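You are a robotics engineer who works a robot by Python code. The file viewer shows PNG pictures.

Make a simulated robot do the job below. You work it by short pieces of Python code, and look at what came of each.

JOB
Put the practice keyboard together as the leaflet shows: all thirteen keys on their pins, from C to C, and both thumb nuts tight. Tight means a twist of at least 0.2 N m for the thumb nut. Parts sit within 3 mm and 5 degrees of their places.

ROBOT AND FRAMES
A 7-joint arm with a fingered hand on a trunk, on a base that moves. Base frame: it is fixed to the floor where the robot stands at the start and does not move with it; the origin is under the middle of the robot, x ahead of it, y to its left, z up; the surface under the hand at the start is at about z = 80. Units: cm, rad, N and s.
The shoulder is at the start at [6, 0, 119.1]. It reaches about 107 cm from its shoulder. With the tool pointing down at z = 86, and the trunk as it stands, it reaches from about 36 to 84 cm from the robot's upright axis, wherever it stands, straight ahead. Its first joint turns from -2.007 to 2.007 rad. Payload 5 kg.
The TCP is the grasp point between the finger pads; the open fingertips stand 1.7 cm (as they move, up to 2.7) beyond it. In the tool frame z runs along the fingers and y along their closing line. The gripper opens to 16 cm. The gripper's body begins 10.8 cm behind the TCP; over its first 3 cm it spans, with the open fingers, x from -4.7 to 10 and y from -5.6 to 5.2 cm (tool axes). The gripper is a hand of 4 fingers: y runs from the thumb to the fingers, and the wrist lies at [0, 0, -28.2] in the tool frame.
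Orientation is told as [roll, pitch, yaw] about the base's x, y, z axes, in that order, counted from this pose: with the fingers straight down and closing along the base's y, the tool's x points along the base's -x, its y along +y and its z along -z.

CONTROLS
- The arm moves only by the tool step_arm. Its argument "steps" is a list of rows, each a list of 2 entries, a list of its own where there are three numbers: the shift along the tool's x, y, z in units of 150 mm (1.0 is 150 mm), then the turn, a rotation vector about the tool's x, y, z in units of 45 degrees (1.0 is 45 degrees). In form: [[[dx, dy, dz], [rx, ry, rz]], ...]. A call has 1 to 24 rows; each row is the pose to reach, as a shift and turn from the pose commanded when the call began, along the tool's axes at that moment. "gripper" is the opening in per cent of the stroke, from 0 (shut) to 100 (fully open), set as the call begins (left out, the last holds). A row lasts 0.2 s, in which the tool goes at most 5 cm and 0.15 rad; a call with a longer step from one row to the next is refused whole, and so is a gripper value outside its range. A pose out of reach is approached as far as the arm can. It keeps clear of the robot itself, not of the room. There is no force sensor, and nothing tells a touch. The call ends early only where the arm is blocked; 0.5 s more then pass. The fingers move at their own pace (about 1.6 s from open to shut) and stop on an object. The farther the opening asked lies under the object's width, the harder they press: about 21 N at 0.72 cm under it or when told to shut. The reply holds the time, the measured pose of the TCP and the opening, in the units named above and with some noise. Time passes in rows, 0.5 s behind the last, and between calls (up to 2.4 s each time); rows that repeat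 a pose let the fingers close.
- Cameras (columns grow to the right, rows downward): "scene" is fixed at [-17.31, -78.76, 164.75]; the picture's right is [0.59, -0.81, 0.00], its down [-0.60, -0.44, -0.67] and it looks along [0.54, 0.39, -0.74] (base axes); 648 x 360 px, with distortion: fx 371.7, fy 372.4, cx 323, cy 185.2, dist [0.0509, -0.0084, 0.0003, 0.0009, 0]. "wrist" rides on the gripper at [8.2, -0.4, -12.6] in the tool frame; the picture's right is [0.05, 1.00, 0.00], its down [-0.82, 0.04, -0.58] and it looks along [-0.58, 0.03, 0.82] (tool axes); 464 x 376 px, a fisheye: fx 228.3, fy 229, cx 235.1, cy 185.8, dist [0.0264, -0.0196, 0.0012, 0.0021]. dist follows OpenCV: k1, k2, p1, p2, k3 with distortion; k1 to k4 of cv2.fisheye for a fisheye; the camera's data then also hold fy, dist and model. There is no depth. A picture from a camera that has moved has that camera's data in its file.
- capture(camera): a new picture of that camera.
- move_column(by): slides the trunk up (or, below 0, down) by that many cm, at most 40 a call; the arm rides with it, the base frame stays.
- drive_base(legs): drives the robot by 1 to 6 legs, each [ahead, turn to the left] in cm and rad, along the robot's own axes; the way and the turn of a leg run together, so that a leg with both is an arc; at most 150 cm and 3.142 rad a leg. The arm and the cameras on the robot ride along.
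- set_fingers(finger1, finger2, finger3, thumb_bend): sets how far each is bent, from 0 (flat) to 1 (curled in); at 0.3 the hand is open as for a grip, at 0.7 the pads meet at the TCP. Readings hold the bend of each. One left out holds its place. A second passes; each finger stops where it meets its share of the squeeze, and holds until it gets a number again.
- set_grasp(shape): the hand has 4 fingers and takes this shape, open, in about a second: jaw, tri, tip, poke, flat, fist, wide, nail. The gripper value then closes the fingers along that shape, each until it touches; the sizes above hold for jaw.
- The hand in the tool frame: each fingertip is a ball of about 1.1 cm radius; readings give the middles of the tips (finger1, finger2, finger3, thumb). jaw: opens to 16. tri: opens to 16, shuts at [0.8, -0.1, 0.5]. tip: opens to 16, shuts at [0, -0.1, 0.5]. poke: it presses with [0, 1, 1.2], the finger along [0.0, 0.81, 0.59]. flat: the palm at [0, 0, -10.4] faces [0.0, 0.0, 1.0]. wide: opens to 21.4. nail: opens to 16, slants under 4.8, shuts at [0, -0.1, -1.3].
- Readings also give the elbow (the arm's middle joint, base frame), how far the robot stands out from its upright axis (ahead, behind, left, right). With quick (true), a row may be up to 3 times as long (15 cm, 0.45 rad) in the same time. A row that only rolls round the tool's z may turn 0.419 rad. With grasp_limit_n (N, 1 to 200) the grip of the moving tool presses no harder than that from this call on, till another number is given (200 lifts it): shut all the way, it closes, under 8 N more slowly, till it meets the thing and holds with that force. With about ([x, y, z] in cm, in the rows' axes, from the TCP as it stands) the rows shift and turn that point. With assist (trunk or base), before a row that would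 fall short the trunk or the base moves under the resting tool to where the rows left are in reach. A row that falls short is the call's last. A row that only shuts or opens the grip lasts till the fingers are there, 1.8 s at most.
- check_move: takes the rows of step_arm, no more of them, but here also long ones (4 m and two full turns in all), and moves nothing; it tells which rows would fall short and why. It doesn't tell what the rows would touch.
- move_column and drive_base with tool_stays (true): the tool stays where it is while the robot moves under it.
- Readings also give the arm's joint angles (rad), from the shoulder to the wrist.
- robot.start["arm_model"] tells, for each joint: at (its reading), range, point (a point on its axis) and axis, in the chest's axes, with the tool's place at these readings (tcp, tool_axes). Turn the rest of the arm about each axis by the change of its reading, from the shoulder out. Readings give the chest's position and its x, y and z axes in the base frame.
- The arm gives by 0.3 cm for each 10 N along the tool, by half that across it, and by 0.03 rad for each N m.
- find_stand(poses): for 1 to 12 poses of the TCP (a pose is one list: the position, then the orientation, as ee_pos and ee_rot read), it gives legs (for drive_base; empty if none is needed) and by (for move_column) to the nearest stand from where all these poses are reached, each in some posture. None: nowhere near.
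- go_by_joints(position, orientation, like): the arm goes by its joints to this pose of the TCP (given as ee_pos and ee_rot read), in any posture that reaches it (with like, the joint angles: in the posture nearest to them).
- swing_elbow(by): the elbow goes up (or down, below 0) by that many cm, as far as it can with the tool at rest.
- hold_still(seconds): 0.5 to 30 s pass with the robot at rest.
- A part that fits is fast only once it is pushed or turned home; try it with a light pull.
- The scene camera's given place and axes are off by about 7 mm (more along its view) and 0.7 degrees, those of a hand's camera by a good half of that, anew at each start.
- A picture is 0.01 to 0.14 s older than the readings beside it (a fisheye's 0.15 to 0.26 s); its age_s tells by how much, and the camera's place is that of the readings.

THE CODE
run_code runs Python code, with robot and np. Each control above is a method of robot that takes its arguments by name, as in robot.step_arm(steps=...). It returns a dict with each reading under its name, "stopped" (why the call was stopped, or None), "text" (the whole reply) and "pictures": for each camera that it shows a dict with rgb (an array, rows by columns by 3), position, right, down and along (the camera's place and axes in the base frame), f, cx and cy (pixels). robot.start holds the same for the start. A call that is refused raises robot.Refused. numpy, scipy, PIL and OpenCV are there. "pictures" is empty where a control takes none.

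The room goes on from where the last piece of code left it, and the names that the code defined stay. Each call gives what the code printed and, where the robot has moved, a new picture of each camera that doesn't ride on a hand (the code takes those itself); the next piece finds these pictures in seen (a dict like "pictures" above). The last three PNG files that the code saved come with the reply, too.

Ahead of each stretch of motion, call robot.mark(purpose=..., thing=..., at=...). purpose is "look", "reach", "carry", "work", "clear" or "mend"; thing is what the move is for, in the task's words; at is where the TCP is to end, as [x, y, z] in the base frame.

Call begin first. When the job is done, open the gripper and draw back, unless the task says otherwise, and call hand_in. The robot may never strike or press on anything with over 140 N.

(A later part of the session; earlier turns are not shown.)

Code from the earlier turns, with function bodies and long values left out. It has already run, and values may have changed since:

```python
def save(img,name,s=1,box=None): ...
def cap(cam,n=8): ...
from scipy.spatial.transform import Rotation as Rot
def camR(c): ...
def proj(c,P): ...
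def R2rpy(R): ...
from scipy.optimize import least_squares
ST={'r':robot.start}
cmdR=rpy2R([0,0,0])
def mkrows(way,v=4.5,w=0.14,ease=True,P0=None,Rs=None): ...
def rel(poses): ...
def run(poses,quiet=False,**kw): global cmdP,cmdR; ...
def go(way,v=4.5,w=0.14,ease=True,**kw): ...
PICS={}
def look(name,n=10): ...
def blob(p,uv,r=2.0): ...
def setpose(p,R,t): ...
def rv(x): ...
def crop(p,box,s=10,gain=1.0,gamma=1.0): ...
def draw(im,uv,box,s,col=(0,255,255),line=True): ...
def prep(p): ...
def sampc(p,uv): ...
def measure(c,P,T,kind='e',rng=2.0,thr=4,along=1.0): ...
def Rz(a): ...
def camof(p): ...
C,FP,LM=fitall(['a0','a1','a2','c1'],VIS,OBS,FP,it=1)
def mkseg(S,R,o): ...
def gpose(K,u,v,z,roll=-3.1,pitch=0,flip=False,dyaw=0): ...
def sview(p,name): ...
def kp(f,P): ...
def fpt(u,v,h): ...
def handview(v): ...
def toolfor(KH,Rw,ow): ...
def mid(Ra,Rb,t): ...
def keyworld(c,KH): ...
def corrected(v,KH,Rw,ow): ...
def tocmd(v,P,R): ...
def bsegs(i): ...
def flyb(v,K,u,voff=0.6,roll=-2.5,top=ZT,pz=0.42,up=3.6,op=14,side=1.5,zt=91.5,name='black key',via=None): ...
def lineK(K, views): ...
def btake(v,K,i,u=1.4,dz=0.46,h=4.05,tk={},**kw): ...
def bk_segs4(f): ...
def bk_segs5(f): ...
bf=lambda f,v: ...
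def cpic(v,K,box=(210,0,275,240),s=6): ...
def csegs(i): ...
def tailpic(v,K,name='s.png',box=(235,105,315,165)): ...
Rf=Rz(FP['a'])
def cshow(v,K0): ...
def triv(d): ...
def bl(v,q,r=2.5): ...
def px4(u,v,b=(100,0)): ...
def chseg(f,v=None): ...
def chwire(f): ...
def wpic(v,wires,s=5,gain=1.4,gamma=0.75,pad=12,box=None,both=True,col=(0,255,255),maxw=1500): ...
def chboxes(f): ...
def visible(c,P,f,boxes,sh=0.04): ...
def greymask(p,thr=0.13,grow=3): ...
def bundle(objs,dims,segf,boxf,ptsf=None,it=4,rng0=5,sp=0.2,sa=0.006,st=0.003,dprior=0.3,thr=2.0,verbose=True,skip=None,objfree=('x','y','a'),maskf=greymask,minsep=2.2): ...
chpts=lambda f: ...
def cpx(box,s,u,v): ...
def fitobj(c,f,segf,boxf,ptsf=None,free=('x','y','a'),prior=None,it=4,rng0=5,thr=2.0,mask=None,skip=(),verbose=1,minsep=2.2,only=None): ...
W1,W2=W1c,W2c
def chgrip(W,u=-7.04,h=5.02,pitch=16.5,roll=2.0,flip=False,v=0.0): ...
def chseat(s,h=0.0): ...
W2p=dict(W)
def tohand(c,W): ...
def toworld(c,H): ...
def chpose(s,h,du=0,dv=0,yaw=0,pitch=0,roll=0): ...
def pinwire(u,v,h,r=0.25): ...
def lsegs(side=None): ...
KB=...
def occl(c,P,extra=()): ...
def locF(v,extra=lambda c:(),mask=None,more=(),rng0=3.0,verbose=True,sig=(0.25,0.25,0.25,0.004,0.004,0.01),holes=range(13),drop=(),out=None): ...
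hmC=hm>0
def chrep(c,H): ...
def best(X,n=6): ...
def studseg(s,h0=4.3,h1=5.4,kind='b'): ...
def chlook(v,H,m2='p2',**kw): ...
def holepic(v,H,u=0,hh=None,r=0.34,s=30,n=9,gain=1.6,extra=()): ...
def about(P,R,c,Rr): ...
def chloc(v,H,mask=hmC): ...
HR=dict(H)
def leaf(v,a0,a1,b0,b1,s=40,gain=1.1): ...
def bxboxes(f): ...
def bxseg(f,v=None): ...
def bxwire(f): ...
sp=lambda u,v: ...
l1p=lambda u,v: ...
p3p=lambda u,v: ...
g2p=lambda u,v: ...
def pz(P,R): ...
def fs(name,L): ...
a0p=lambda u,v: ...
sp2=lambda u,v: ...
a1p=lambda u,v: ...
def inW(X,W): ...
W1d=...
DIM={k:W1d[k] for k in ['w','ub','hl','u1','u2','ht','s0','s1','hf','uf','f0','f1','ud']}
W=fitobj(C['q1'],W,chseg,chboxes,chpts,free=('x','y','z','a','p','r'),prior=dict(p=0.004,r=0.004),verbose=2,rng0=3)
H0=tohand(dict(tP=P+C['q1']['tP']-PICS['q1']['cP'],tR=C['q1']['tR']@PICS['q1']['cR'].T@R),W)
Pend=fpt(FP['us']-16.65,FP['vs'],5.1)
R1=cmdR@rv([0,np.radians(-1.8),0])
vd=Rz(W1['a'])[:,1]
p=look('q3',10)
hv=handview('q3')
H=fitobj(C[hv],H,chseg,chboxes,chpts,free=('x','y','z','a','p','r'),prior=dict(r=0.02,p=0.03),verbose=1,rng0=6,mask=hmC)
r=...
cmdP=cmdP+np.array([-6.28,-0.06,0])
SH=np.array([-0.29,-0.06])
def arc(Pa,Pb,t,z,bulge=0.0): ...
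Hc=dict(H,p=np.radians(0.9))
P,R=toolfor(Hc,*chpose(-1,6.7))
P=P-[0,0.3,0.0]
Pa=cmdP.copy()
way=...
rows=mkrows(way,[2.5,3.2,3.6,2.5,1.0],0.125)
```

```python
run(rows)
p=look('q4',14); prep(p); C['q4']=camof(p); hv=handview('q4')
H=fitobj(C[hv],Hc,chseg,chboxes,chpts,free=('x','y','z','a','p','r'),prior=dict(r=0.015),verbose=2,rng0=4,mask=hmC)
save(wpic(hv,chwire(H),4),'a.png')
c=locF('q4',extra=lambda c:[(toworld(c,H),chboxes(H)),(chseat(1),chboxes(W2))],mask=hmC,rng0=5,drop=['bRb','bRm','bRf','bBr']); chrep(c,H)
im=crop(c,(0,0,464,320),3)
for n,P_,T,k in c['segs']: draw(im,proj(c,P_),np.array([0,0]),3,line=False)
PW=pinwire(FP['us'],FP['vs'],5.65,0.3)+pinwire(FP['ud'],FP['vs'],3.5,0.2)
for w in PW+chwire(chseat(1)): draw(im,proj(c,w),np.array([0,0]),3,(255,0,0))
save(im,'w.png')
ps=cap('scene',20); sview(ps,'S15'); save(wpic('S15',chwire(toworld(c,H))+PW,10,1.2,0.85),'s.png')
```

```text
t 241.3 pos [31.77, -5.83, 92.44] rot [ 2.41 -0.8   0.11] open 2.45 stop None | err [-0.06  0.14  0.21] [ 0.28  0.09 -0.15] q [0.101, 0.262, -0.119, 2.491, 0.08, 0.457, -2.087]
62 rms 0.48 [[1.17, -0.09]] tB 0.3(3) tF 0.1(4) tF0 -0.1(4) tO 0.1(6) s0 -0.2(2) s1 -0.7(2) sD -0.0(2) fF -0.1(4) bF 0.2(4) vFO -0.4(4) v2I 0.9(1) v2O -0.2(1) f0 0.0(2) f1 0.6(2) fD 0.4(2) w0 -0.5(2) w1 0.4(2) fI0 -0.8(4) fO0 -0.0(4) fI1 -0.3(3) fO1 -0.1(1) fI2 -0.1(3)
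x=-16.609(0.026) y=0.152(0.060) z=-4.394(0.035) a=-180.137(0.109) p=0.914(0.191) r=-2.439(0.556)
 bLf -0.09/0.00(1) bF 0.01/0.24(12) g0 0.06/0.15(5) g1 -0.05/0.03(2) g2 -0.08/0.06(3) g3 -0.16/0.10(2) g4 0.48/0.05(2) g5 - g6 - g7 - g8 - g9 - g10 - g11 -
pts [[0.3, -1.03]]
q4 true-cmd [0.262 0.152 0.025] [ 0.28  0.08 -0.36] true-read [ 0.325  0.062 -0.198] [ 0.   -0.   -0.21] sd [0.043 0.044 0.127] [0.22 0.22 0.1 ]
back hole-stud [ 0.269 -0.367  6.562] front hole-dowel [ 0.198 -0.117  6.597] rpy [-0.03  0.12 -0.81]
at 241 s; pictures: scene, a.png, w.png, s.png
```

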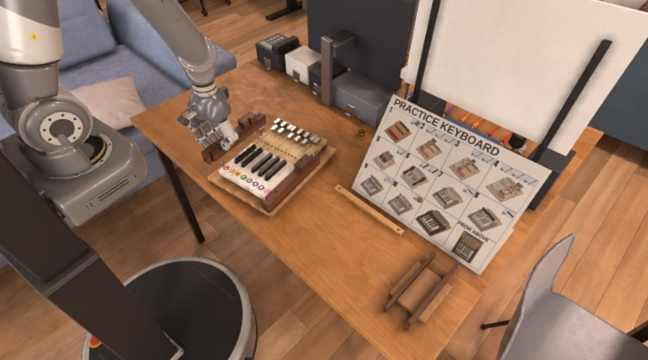

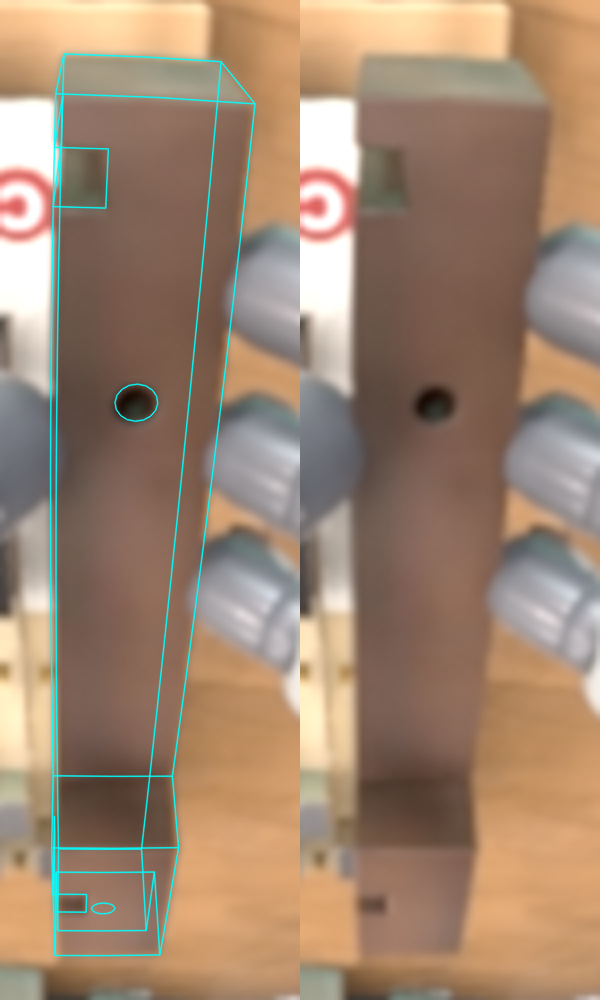

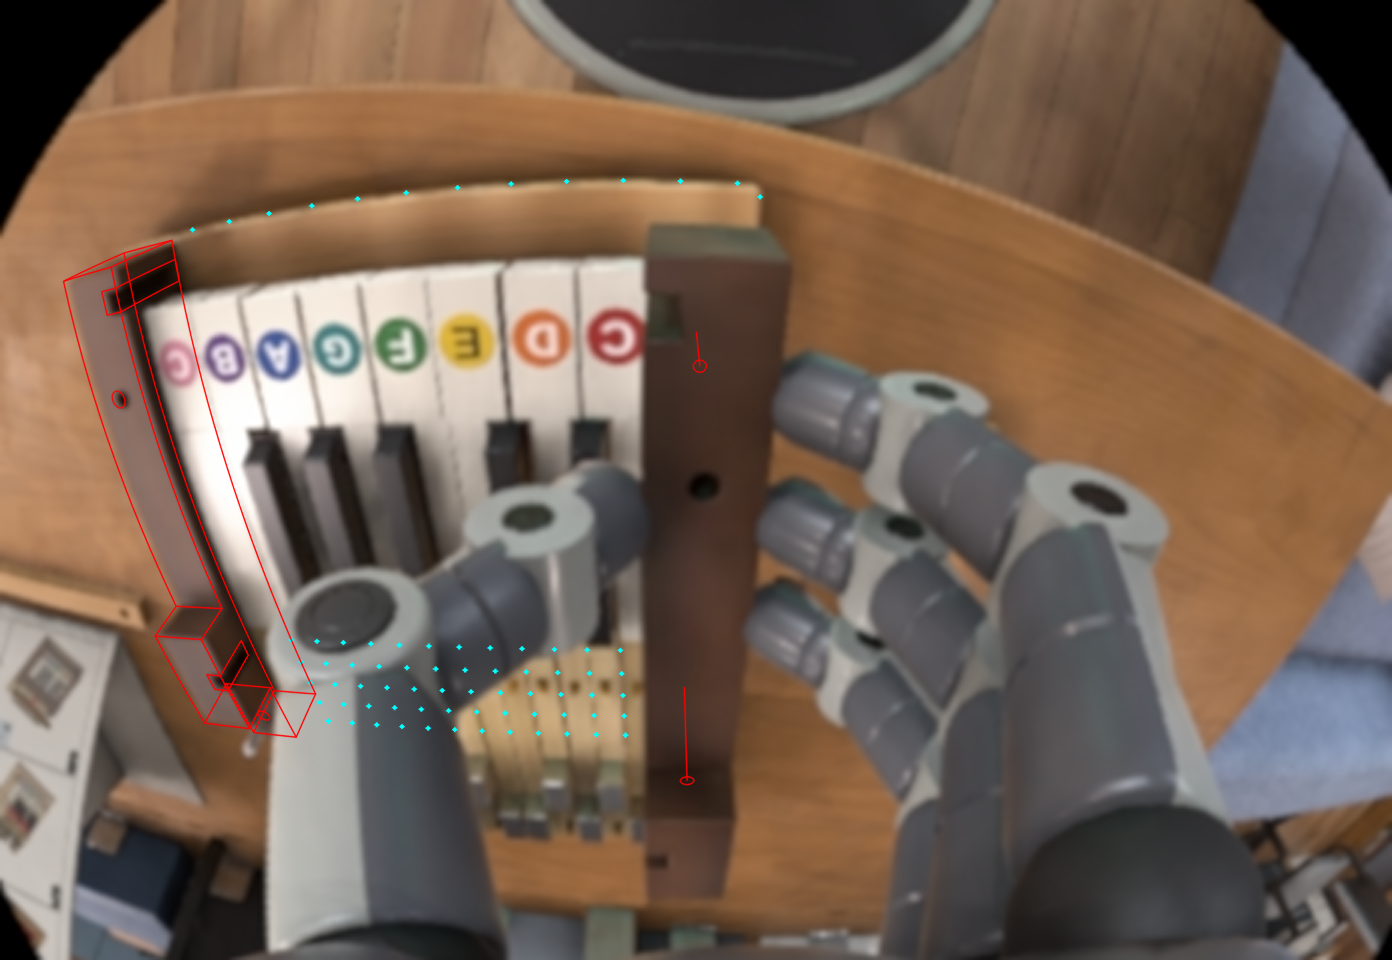

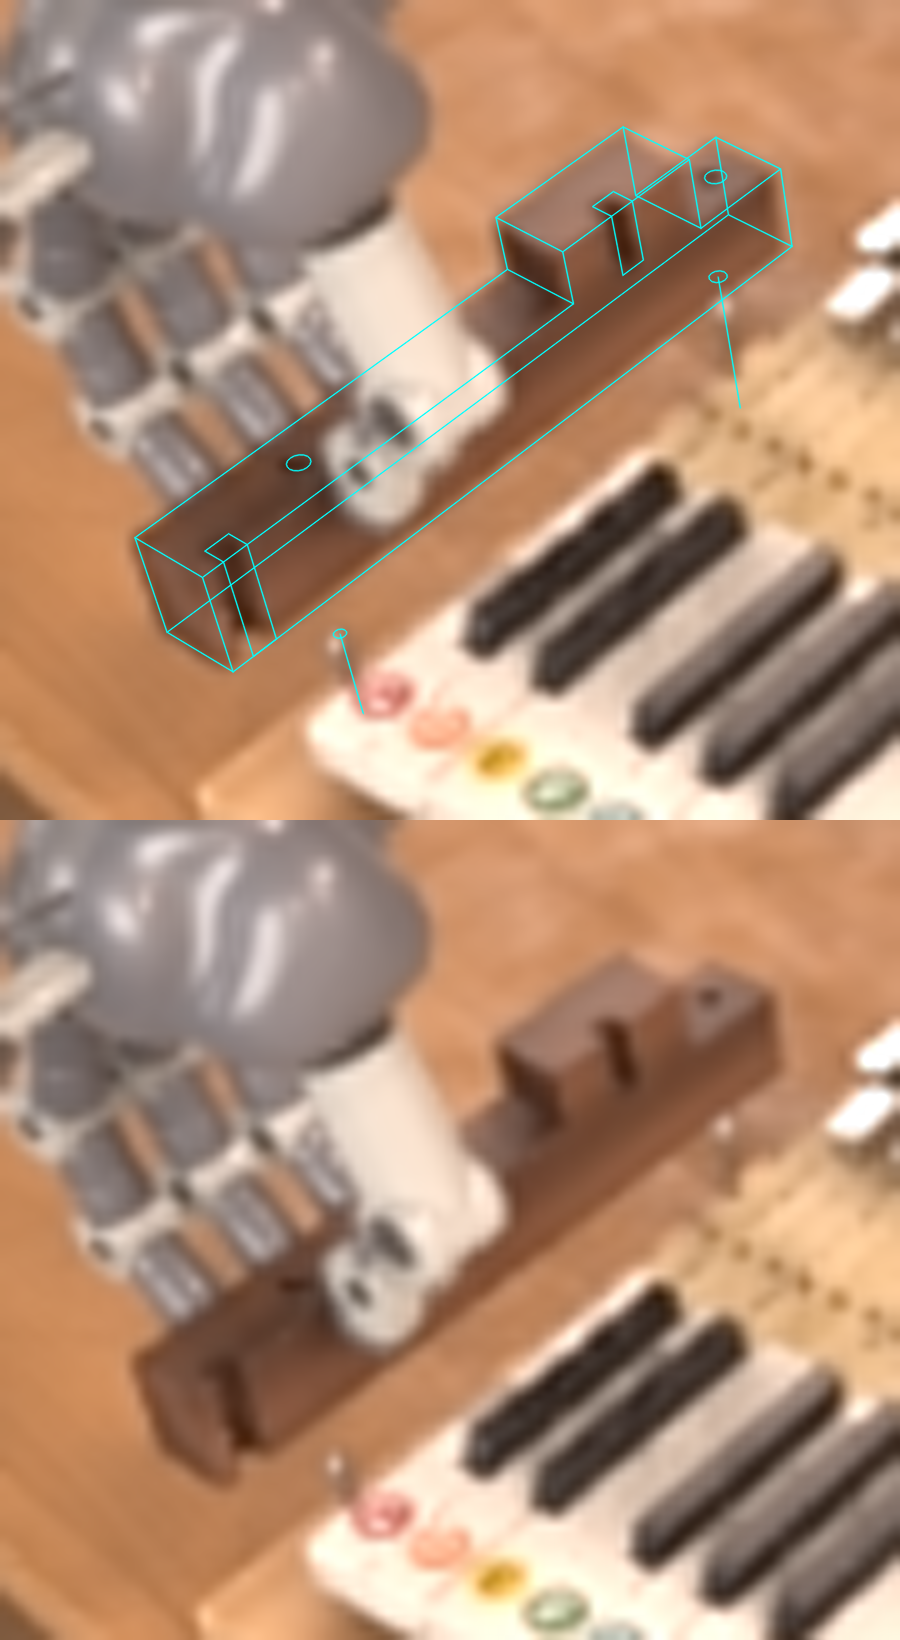

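```python
def fixsegs():
    S=[]
    for k in range(1,8): S.append(('hg%d'%k,[-17.2,9.42-k*2.355,2.98],[-15.6,9.42-k*2.355,2.98],'r',3)); S.append(('hh%d'%k,[-13.6,9.42-k*2.355,2.97],[-12.6,9.42-k*2.355,2.97],'r',2))
    for k in range(8): S.append(('wf%d'%k,[-17.47,9.42-k*2.355-0.4,3.0],[-17.47,9.42-(k+1)*2.355+0.4,3.0],'e',3))
    return list(mkseg(S,Rf,fpt(0,0,0)).items())
def cheeksegs(s,c,names=None):
    f=chseat(s); out=[]
    for n,(P_,T,k) in chseg(f).items():
        ok=visible(c,P_,f,chboxes(f))
        if ok.any() and n[0]!='b' and n not in ('v0','v1','w0','w1','sB','tB0','tF0') and (names is None or n in names): out.append(('c%+d'%s+n,(P_[ok],T[ok],k)))
    return out
ex=lambda c:[(toworld(c,H),chboxes(H))]
KB[0]=((-17.4,-9.42,1.1),(12.85,9.42,2.88))
for nm,more,drop in (('keys',fixsegs(),['bRb','bRm','bRf','bBr']),('keys+cheek',fixsegs()+cheeksegs(1,C['q4'],['fO0','fO1','fO2','fI0','fI1','fI2','fF','tO','tF']),['bRb','bRm','bRf','bBr']),('near',[a for a in fixsegs() if a[0][-1] in '0123'],['bRb','bRm','bRf','bBr'])):
    print(nm); c=locF('q4',extra=ex,mask=hmC,rng0=3,drop=drop,more=more,sig=(0.4,0.4,0.2,0.002,0.002,0.01)); chrep(c,H)
# scene: local calibration on the frame, then the cheek
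def sceneloc(v,extra=(),more=(),drop=(),rng0=2.0,mask=None,verbose=True):
    p=PICS[v]; prep(p); c0=setpose(p,camR(C['S']),C['S']['position']); segs=[]
    for n,(P_,T,k) in list(lsegs().items())+list(more):
        ok=occl(c0,P_,extra)
        if ok.any() and n not in drop and n[0]!='g': segs.append((n,P_[ok],T[ok],k))
    cam=lambda x:setpose(p,rv(x[3:])@camR(c0),np.array(c0['position'])+x[:3]-(rv(x[3:])-np.eye(3))@(fpt(0,0,0)-c0['position'])); x=np.zeros(6)
    for k in range(3):
        c=cam(x); L=[(P_,)+measure(c,P_,T,kd,rng=rng0 if k==0 else 1.0,thr=3,along=0.7)[:3] for n,P_,T,kd in segs]; P_,uv,nr,ok=[np.concatenate(a) for a in zip(*L)]
        if mask is not None: u=np.round(uv).astype(int); ok&=~mask[u[:,1],u[:,0]]
        x=least_squares(lambda x:np.r_[((proj(cam(x),P_)-uv)*nr).sum(1)[ok]/0.25,x/np.array([.3,.3,.3,.003,.003,.003])],x,loss='soft_l1').x
    c=cam(x); e=((proj(c,P_)-uv)*nr).sum(1); j=0; t=''
    for n,Pn,T,kd in segs: ee=e[j:j+len(Pn)][ok[j:j+len(Pn)]]; j+=len(Pn); t+=' %s %.2f(%d)'%(n,ee.mean(),len(ee)) if len(ee) else ''
    if verbose: print(t,np.round(x[:3],2),np.round(np.degrees(x[3:]),2))
    return c
def capsegs():
    S=[]
    for i in (1,3,6,8,10):
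        vv=FP['v0']-i*FP['pitch']; S+=[('kl%d'%i,[-11.2,vv+0.5,4.08],[-4,vv+0.5,4.06],'e',5),('kr%d'%i,[-11.2,vv-0.55,2.95],[-4.5,vv-0.55,2.92],'e',5)]
    S+=[('wl',[-17,9.42,3.0],[-2.5,9.42,2.92],'e',8),('wfr',[-17.47,9,1.2],[-17.47,-7,1.2],'e',10)]
    return list(mkseg(S,Rf,fpt(0,0,0)).items())
sview(cap('scene',40),'S15')
cs=sceneloc('S15',extra=[(chseat(1),chboxes(W2))],more=capsegs()); C['S15c']=cs
Ww=toworld(C['q4'],H)
Ws=fitobj(cs,Ww,chseg,chboxes,lambda f:kp(f,[[0,0,f['hl']]]),free=('x','y','z','a'),prior=dict(z=0.1),rng0=2,verbose=2,minsep=1.6)
print('scene: back',np.round(Rf.T@(kp(Ws,[0,0,0])-fpt(FP['us'],FP['vs'],0)),3),'front',np.round(Rf.T@(kp(Ws,[H['ud'],0,0])-fpt(FP['ud'],FP['vs'],0)),3))
save(wpic('S15c',chwire(Ws)+PW+[np.array([fpt(0,FP['v0']-i*FP['pitch'],2.85) for i in range(13)])],10,1.2,0.85),'s.png')
```

```text
keys
 bLf 0.09/0.00(1) bF -0.11/0.23(14) g0 0.10/0.12(5) g1 -0.04/0.05(2) g2 -0.13/0.10(3) g3 -0.36/0.09(2) g4 0.36/0.00(1) g5 - g6 - g7 - g8 - g9 - g10 - g11 - hg1 0.24/0.09(3) hh1 0.16/0.13(2) hg2 0.06/0.36(3) hh2 -0.36/0.00(2) hg3 -0.20/0.17(3) hh3 -0.31/0.02(2) hg4 0.03/0.11(3) hh4 0.12/0.02(2) hg5 0.01/0.05(3) hh5 0.05/0.02(2) hg6 -0.03/0.13(3) hh6 -0.07/0.07(2) hg7 0.25/0.19(2) hh7 0.12/0.01(2) wf0 -0.44/0.08(2) wf1 0.16/0.50(3) wf2 -0.06/0.02(3) wf3 0.06/0.16(3) wf4 0.09/0.08(3) wf5 0.04/0.65(3) wf6 -0.87/0.18(3) wf7 -0.13/0.71(3)
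pts [[0.25, -1.74]]
q4 true-cmd [0.331 0.157 0.259] [ 0.2   0.59 -0.28] true-read [0.394 0.067 0.037] [-0.07  0.5  -0.13] sd [0.041 0.02  0.046] [0.13 0.23 0.05]
back hole-stud [ 0.301 -0.344  6.651] front hole-dowel [ 0.232 -0.119  6.841] rpy [-0.1   0.62 -0.73]
keys+cheek
 bLf 0.13/0.00(1) bF -0.18/0.23(14) g0 0.05/0.11(5) g1 -0.11/0.05(2) g2 -0.27/0.11(3) g3 -0.61/0.07(2) g4 0.12/0.00(1) g5 - g6 - g7 - g8 - g9 - g10 - g11 - hg1 0.25/0.09(3) hh1 0.15/0.12(2) hg2 0.07/0.35(3) hh2 -0.39/0.00(2) hg3 -0.18/0.18(3) hh3 -0.34/0.02(2) hg4 0.07/0.09(3) hh4 0.08/0.03(2) hg5 0.06/0.04(3) hh5 0.02/0.03(2) hg6 0.04/0.13(3) hh6 -0.08/0.06(2) hg7 0.33/0.18(2) hh7 0.11/0.03(2) wf0 -0.48/0.08(2) wf1 0.11/0.50(3) wf2 -0.12/0.02(3) wf3 -0.01/0.16(3) wf4 0.02/0.09(3) wf5 -0.03/0.66(3) wf6 -0.93/0.13(3) wf7 -0.18/0.68(3) c+1tF 1.01/0.03(3) c+1tO -0.15/0.41(7) c+1fF -0.21/0.68(4) c+1fI0 -0.14/0.04(5) c+1fO0 -0.14/0.11(5) c+1fI1 -0.03/0.05(5) c+1fO1 0.03/0.11(5) c+1fI2 0.09/0.07(5) c+1fO2 0.12/0.07(5)
q4 true-cmd [0.292 0.149 0.279] [ 0.26  0.33 -0.29] true-read [0.355 0.059 0.057] [-0.01  0.24 -0.14] sd [0.024 0.014 0.038] [0.09 0.11 0.05]
back hole-stud [ 0.281 -0.349  6.745] front hole-dowel [ 0.211 -0.122  6.857] rpy [-0.04  0.36 -0.73]
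near
 bLf -0.04/0.00(1) bF -0.13/0.23(14) g0 0.01/0.14(5) g1 -0.11/0.05(2) g2 -0.14/0.09(3) g3 -0.26/0.10(2) g4 0.42/0.02(2) g5 - g6 - g7 - g8 - g9 - g10 - g11 - hg1 0.25/0.09(3) hh1 0.15/0.12(2) hg2 0.16/0.34(3) hh2 -0.27/0.01(2) hg3 0.02/0.17(3) hh3 -0.13/0.00(2) wf0 -0.49/0.08(2) wf1 0.13/0.52(3) wf2 -0.15/0.01(3) wf3 -0.04/0.16(3)
pts [[0.34, -1.41]]
q4 true-cmd [0.34  0.133 0.187] [ 0.29  0.56 -0.31] true-read [ 0.403  0.043 -0.035] [ 0.02  0.47 -0.16] sd [0.047 0.024 0.064] [0.11 0.25 0.05]
back hole-stud [ 0.312 -0.369  6.587] front hole-dowel [ 0.242 -0.136  6.769] rpy [-0.01  0.59 -0.75]
 bRb -0.26(5) bRm 0.68(3) bRf 0.25(8) bLb 0.18(6) bLm -0.25(9) bLf -0.07(4) bBr -0.03(4) bF -0.07(8) kl1 0.16(5) kl3 -0.14(5) kl6 -0.04(5) kl8 -0.11(1) kl10 -0.22(1) kr10 -0.71(4) wl -0.18(5) wfr -0.06(10) [-0.51 -0.47  0.71] [ 1.33 -0.19  1.05]
131 rms 0.36 [] lI -0.4(5) lB -0.6(4) tB -0.2(4) tF 0.3(4) tF0 -0.3(3) tO 0.0(7) tI1 -0.3(1) tI2 0.1(3) s0 -0.1(2) s1 -0.1(2) sD 0.0(2) v0 0.3(3) v1 0.3(3) sB 0.4(2) fF 0.4(3) bF 0.3(4) vBI -0.1(4) vFO 0.2(4) v1I -0.1(3) v2I 0.1(3) v2O -0.4(3) f0 0.4(2) f1 0.6(2) fD 0.3(2) w0 -0.2(3) w1 -0.4(4) fI0 0.2(4) fO0 0.2(3) fI1 0.2(4) fO1 0.1(4) fI2 0.2(5) fO2 0.1(5) bI0 -0.3(5) bI1 -0.1(5) bI2 -0.0(5) bI3 0.1(4) bI4 0.0(5)
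x=48.336(0.075) y=-5.604(0.102) z=88.179(0.091) a=0.762(0.232)
scene: back [-0.149 -0.149  6.653] front [-0.22  -0.196  6.834]
at 241 s; pictures: s.png
```

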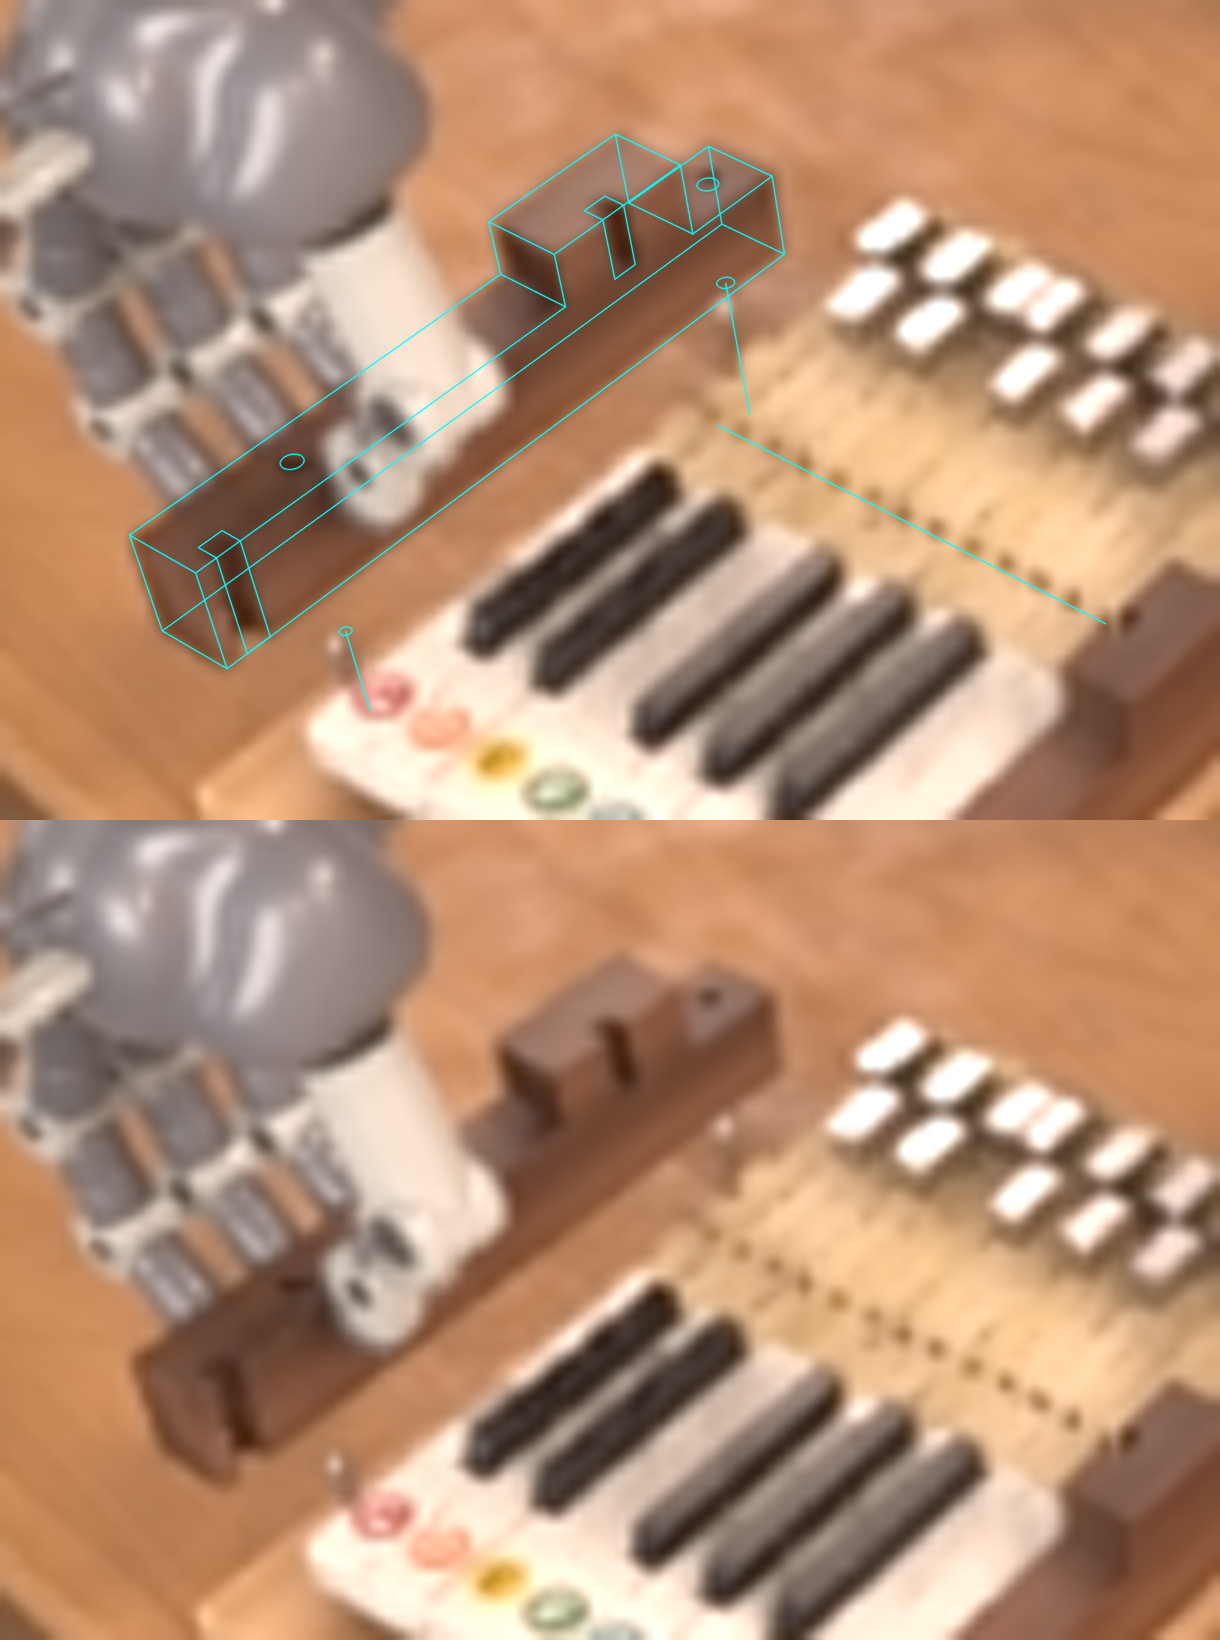

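```python
MOREL=fixsegs()+cheeksegs(1,C['q4'],['fO0','fO1','fO2','fI0','fI1','fI2','tO'])
def llook(v,H,n=20):
    p=look(v,n); prep(p); C[v]=camof(p); hv=handview(v)
    H=fitobj(C[hv],H,chseg,chboxes,None,free=('x','y','z','a','p','r'),prior=dict(r=0.01),verbose=1,rng0=3,mask=hmC)
    c=locF(v,extra=lambda c:[(toworld(c,H),chboxes(H))],mask=hmC,rng0=4,drop=['bRb','bRm','bRf','bBr'],more=MOREL,sig=(0.5,0.4,0.2,0.002,0.002,0.01),verbose=False); chrep(c,H)
    Ww=toworld(c,H); save(wpic(v,chwire(Ww)+PW,4),'a.png')
    ps=cap('scene',30); sview(ps,'S'+v); save(wpic('S'+v,chwire(Ww)+PW,10,1.2,0.85,box=(196,106,290,192)),'s.png'); return H
H=llook('q4b',H); PICS['q4b']['cP']=cmdP.copy()
Pt,Rt=corrected('q4b',H,*chpose(-1,6.1,du=0.03,dv=0.0))
print(Pt-cmdP,np.degrees(Rot.from_matrix(Rt@cmdR.T).as_rotvec()))
go([(Pt,Rt)],v=0.3)
H=llook('q5',H)
```

```text
61 rms 0.49 [] 
x=-16.605(0.027) y=0.174(0.051) z=-4.396(0.037) a=-180.187(0.102) p=0.915(0.223) r=-2.614(0.461)
q4b true-cmd [0.279 0.151 0.288] [ 0.27  0.27 -0.26] true-read [0.342 0.061 0.066] [-0.    0.18 -0.11] sd [0.024 0.014 0.039] [0.09 0.11 0.05]
back hole-stud [ 0.269 -0.36   6.769] front hole-dowel [ 0.198 -0.126  6.862] rpy [-0.21  0.3  -0.76]
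[-0.26280397  0.12267983 -0.7566858 ] [ 0.20841192 -0.2985661   0.75570921]
t 242.3 pos [31.37, -5.7, 91.55] rot [ 2.35 -1.09  0.69] open 2.45 stop None | err [-0.19  0.15  0.08] [ 0.01  0.1  -0.33] q [0.113, 0.281, -0.105, 2.505, 0.106, 0.412, -2.1]
62 rms 0.47 [] 
x=-16.610(0.025) y=0.184(0.049) z=-4.392(0.031) a=-180.193(0.099) p=0.877(0.207) r=-2.711(0.439)
q5 true-cmd [0.262 0.103 0.236] [ 0.05  0.38 -0.65] true-read [0.446 0.015 0.147] [ 0.04  0.28 -0.32] sd [0.024 0.014 0.046] [0.1  0.12 0.06]
back hole-stud [ 0.008 -0.187  6.018] front hole-dowel [-0.063 -0.064  6.042] rpy [-0.32  0.08 -0.4 ]
at 242 s; pictures: scene, a.png, s.png
```

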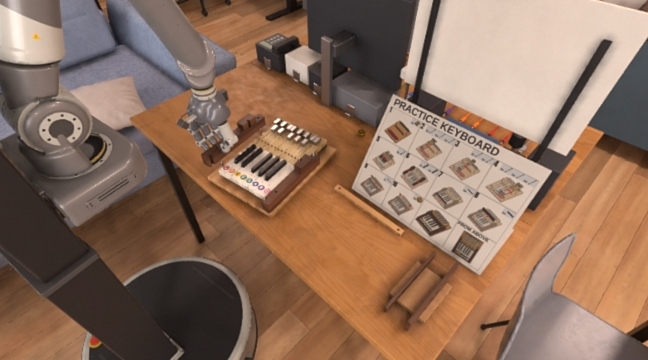

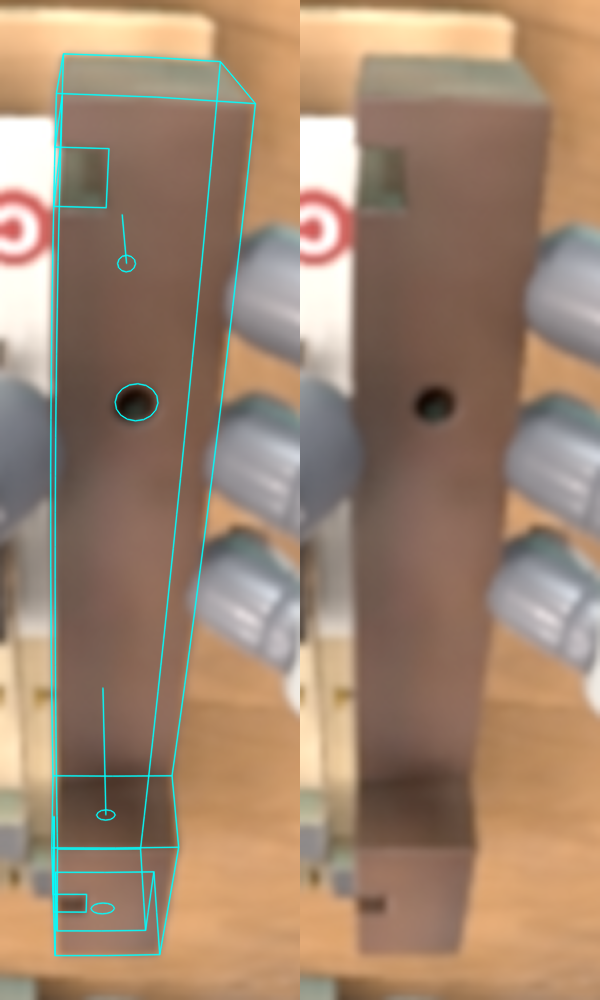

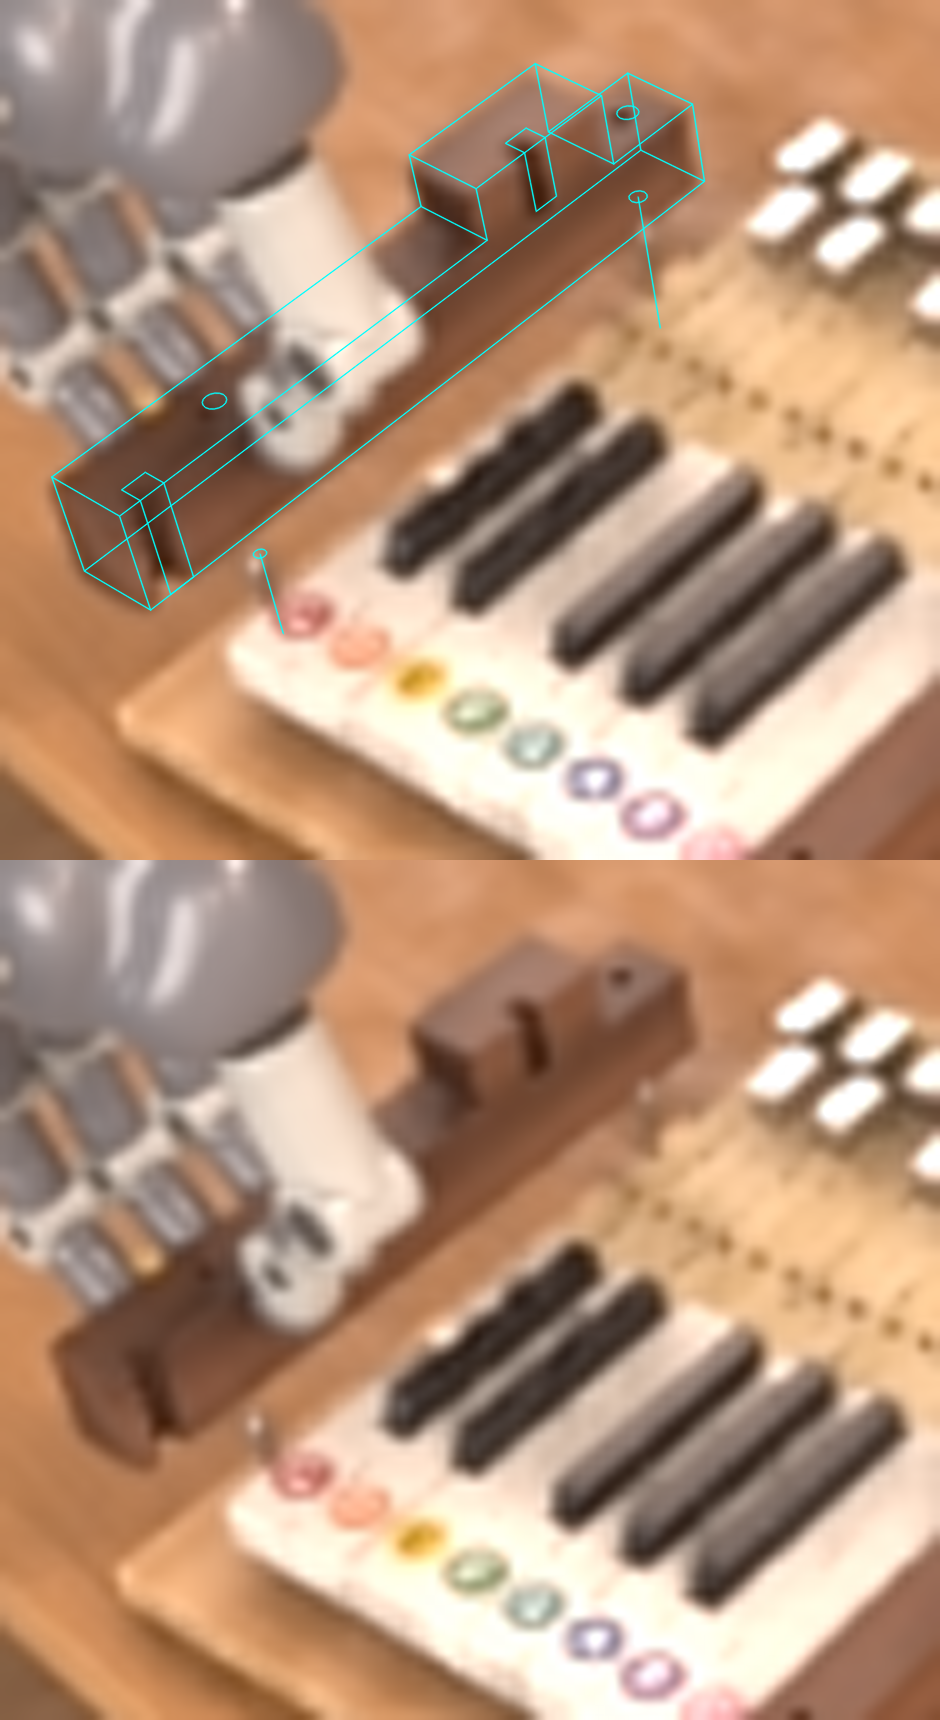

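```python
ims=[]
for v in ('S14','S16','S15','Sq5'):
    c=C[v]; box=np.array([250,112,274,148]); im=crop(c,box,18,1.1,1.0); im2=im.copy()
    draw(im,proj(c,np.array([fpt(FP['us'],FP['vs'],h) for h in (2,3,4,5,5.65,9.2)])),box,18,line=False)
    draw(im,proj(c,np.array([fpt(0,FP['v0']-i*FP['pitch'],2.88) for i in range(5)])),box,18,(255,0,0),line=False)
    ims.append(np.vstack([im,im2]))
save(np.hstack(ims),'s.png')
c=C['S14']
for i in range(0,13,1):
    a=proj(c,fpt(0,FP['v0']-i*FP['pitch'],2.85)); print(i,np.round(blob(c,a,1.6)-a,2),end=' ')
c=C['Sq5']; Ww=toworld(C['q5'],H); a=proj(c,kp(Ww,[0,0,H['hl']])); print('\nhole dot',np.round(blob(c,a+[-.6,.4],1.8)-a,2))
g=C['S14']['rgb']
for h in (3.6,4,4.4,4.8,5.2,5.5):
    a=proj(C['S14'],fpt(FP['us'],FP['vs'],h)); xs=np.arange(-3,3.01,0.5); I=sampc(C['S14'],np.c_[a[0]+xs,np.full(len(xs),a[1])]); print(h,np.round(I[:,2]).astype(int),np.round(I[:,0]).astype(int))
```

```text
0 [-1.56 -2.34] 1 [-0.17 -0.68] 2 [ 0.03 -0.64] 3 [-0.26 -0.69] 4 [-0.14 -0.58] 5 [ 0.23 -0.49] 6 [-0.29 -0.61] 7 [-0.26 -0.84] 8 [-0.02 -0.72] 9 [-0.   -0.89] 10 [-0.14 -0.72] 11 [-0.27 -0.75] 12 [-0.37 -0.49] 
hole dot [-0.7   0.53]
3.6 [61 61 60 58 60 66 68 63 58 58 59 59 61] [135 133 129 123 121 125 126 122 119 121 124 126 128]
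4 [ 65  65  66  70  80  97 106  94  74  65  63  65  66] [139 136 133 132 137 152 161 150 132 126 127 130 132]
4.4 [ 70  70  73  84 105 136 158 144 105  78  70  70  72] [144 140 137 143 159 187 208 196 161 138 134 136 139]
4.8 [ 70  70  71  82 106 141 175 173 129  89  76  77  80] [145 140 136 141 158 191 224 225 185 149 140 144 149]
5.2 [ 66  65  67  78 106 142 174 179 143  99  82  82  85] [142 137 133 139 162 195 226 232 201 162 148 152 156]
5.5 [ 63  63  66  84 125 172 195 184 148 107  86  84  85] [141 138 137 149 184 225 248 242 210 172 155 155 158]
at 242 s; pictures: s.png
```

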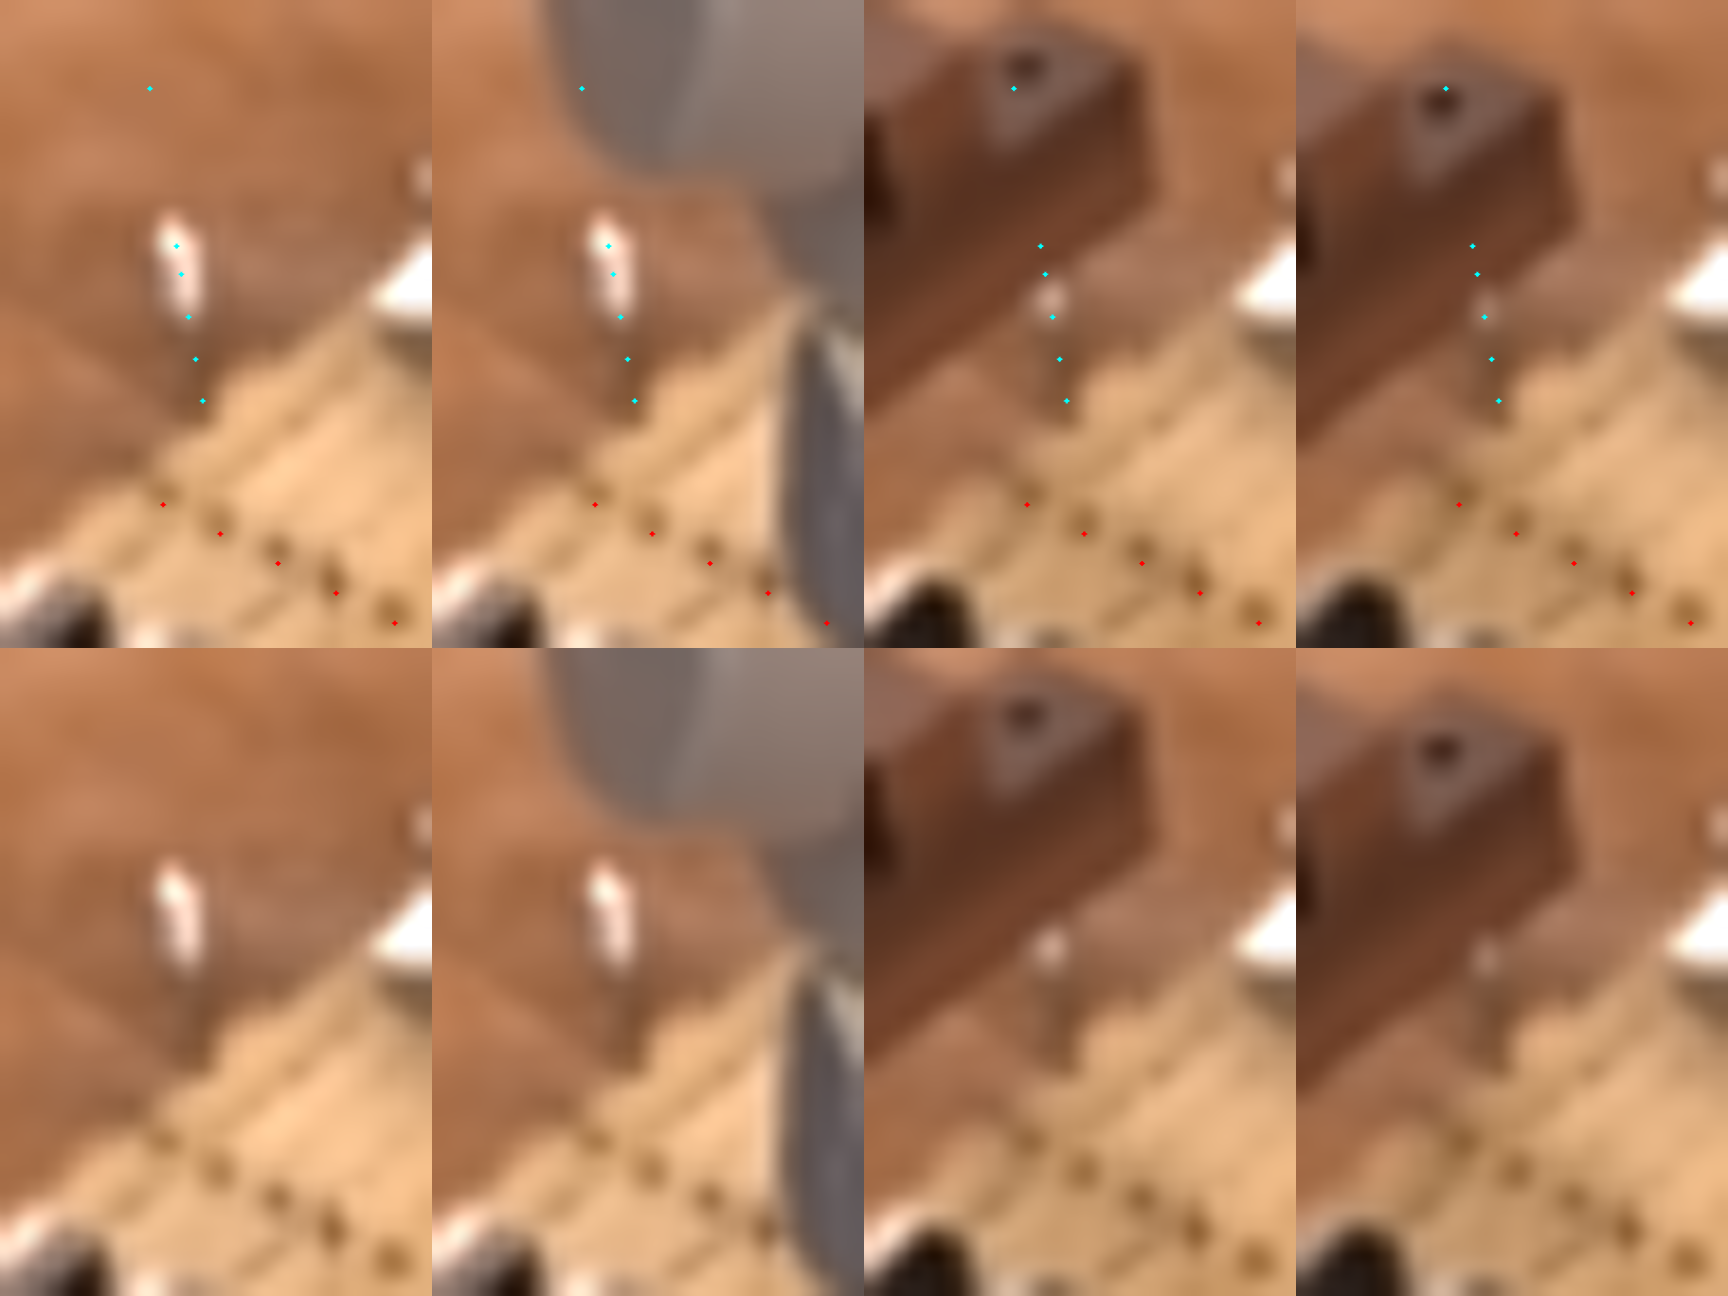

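```python
Rw,ow=keyworld(dict(tP=cmdP,tR=cmdR),H); fh=ow+Rw@[H['ud'],0,0]
def nudge(du,dvb,dvf,dz,P0,R0_,fh):
    P1,R1=about(P0,R0_,fh,Rz((dvb-dvf)/17.7)); return P1+Rf@[du,dvf,dz],R1
rows=[nudge(*a,cmdP,cmdR,fh) for a in ((0.06,0.07,0.03,-0.04),(0.09,0.12,0.05,-0.14),(0.09,0.14,0.05,-0.32),(0.09,0.14,0.05,-0.56),(0.09,0.14,0.05,-0.8))]
run(rows); H=llook('q6',H)
```

```text
t 243.7 pos [31.57, -5.6, 90.92] rot [ 2.64 -1.38  1.15] open 2.46 stop None | err [-0.08  0.2   0.25] [ 0.3  -0.18 -0.16] q [0.138, 0.304, -0.082, 2.505, 0.136, 0.382, -2.124]
59 rms 0.42 [] 
x=-16.628(0.024) y=0.208(0.048) z=-4.244(0.033) a=-180.255(0.097) p=0.614(0.217) r=-2.755(0.433)
q6 true-cmd [0.296 0.169 0.204] [ 0.31  0.12 -0.51] true-read [0.363 0.032 0.012] [ 0.01  0.3  -0.35] sd [0.022 0.013 0.043] [0.1  0.12 0.06]
back hole-stud [0.167 0.046 5.411] front hole-dowel [0.096 0.059 5.273] rpy [-0.1  -0.45 -0.04]
at 244 s; pictures: scene, a.png, s.png
```

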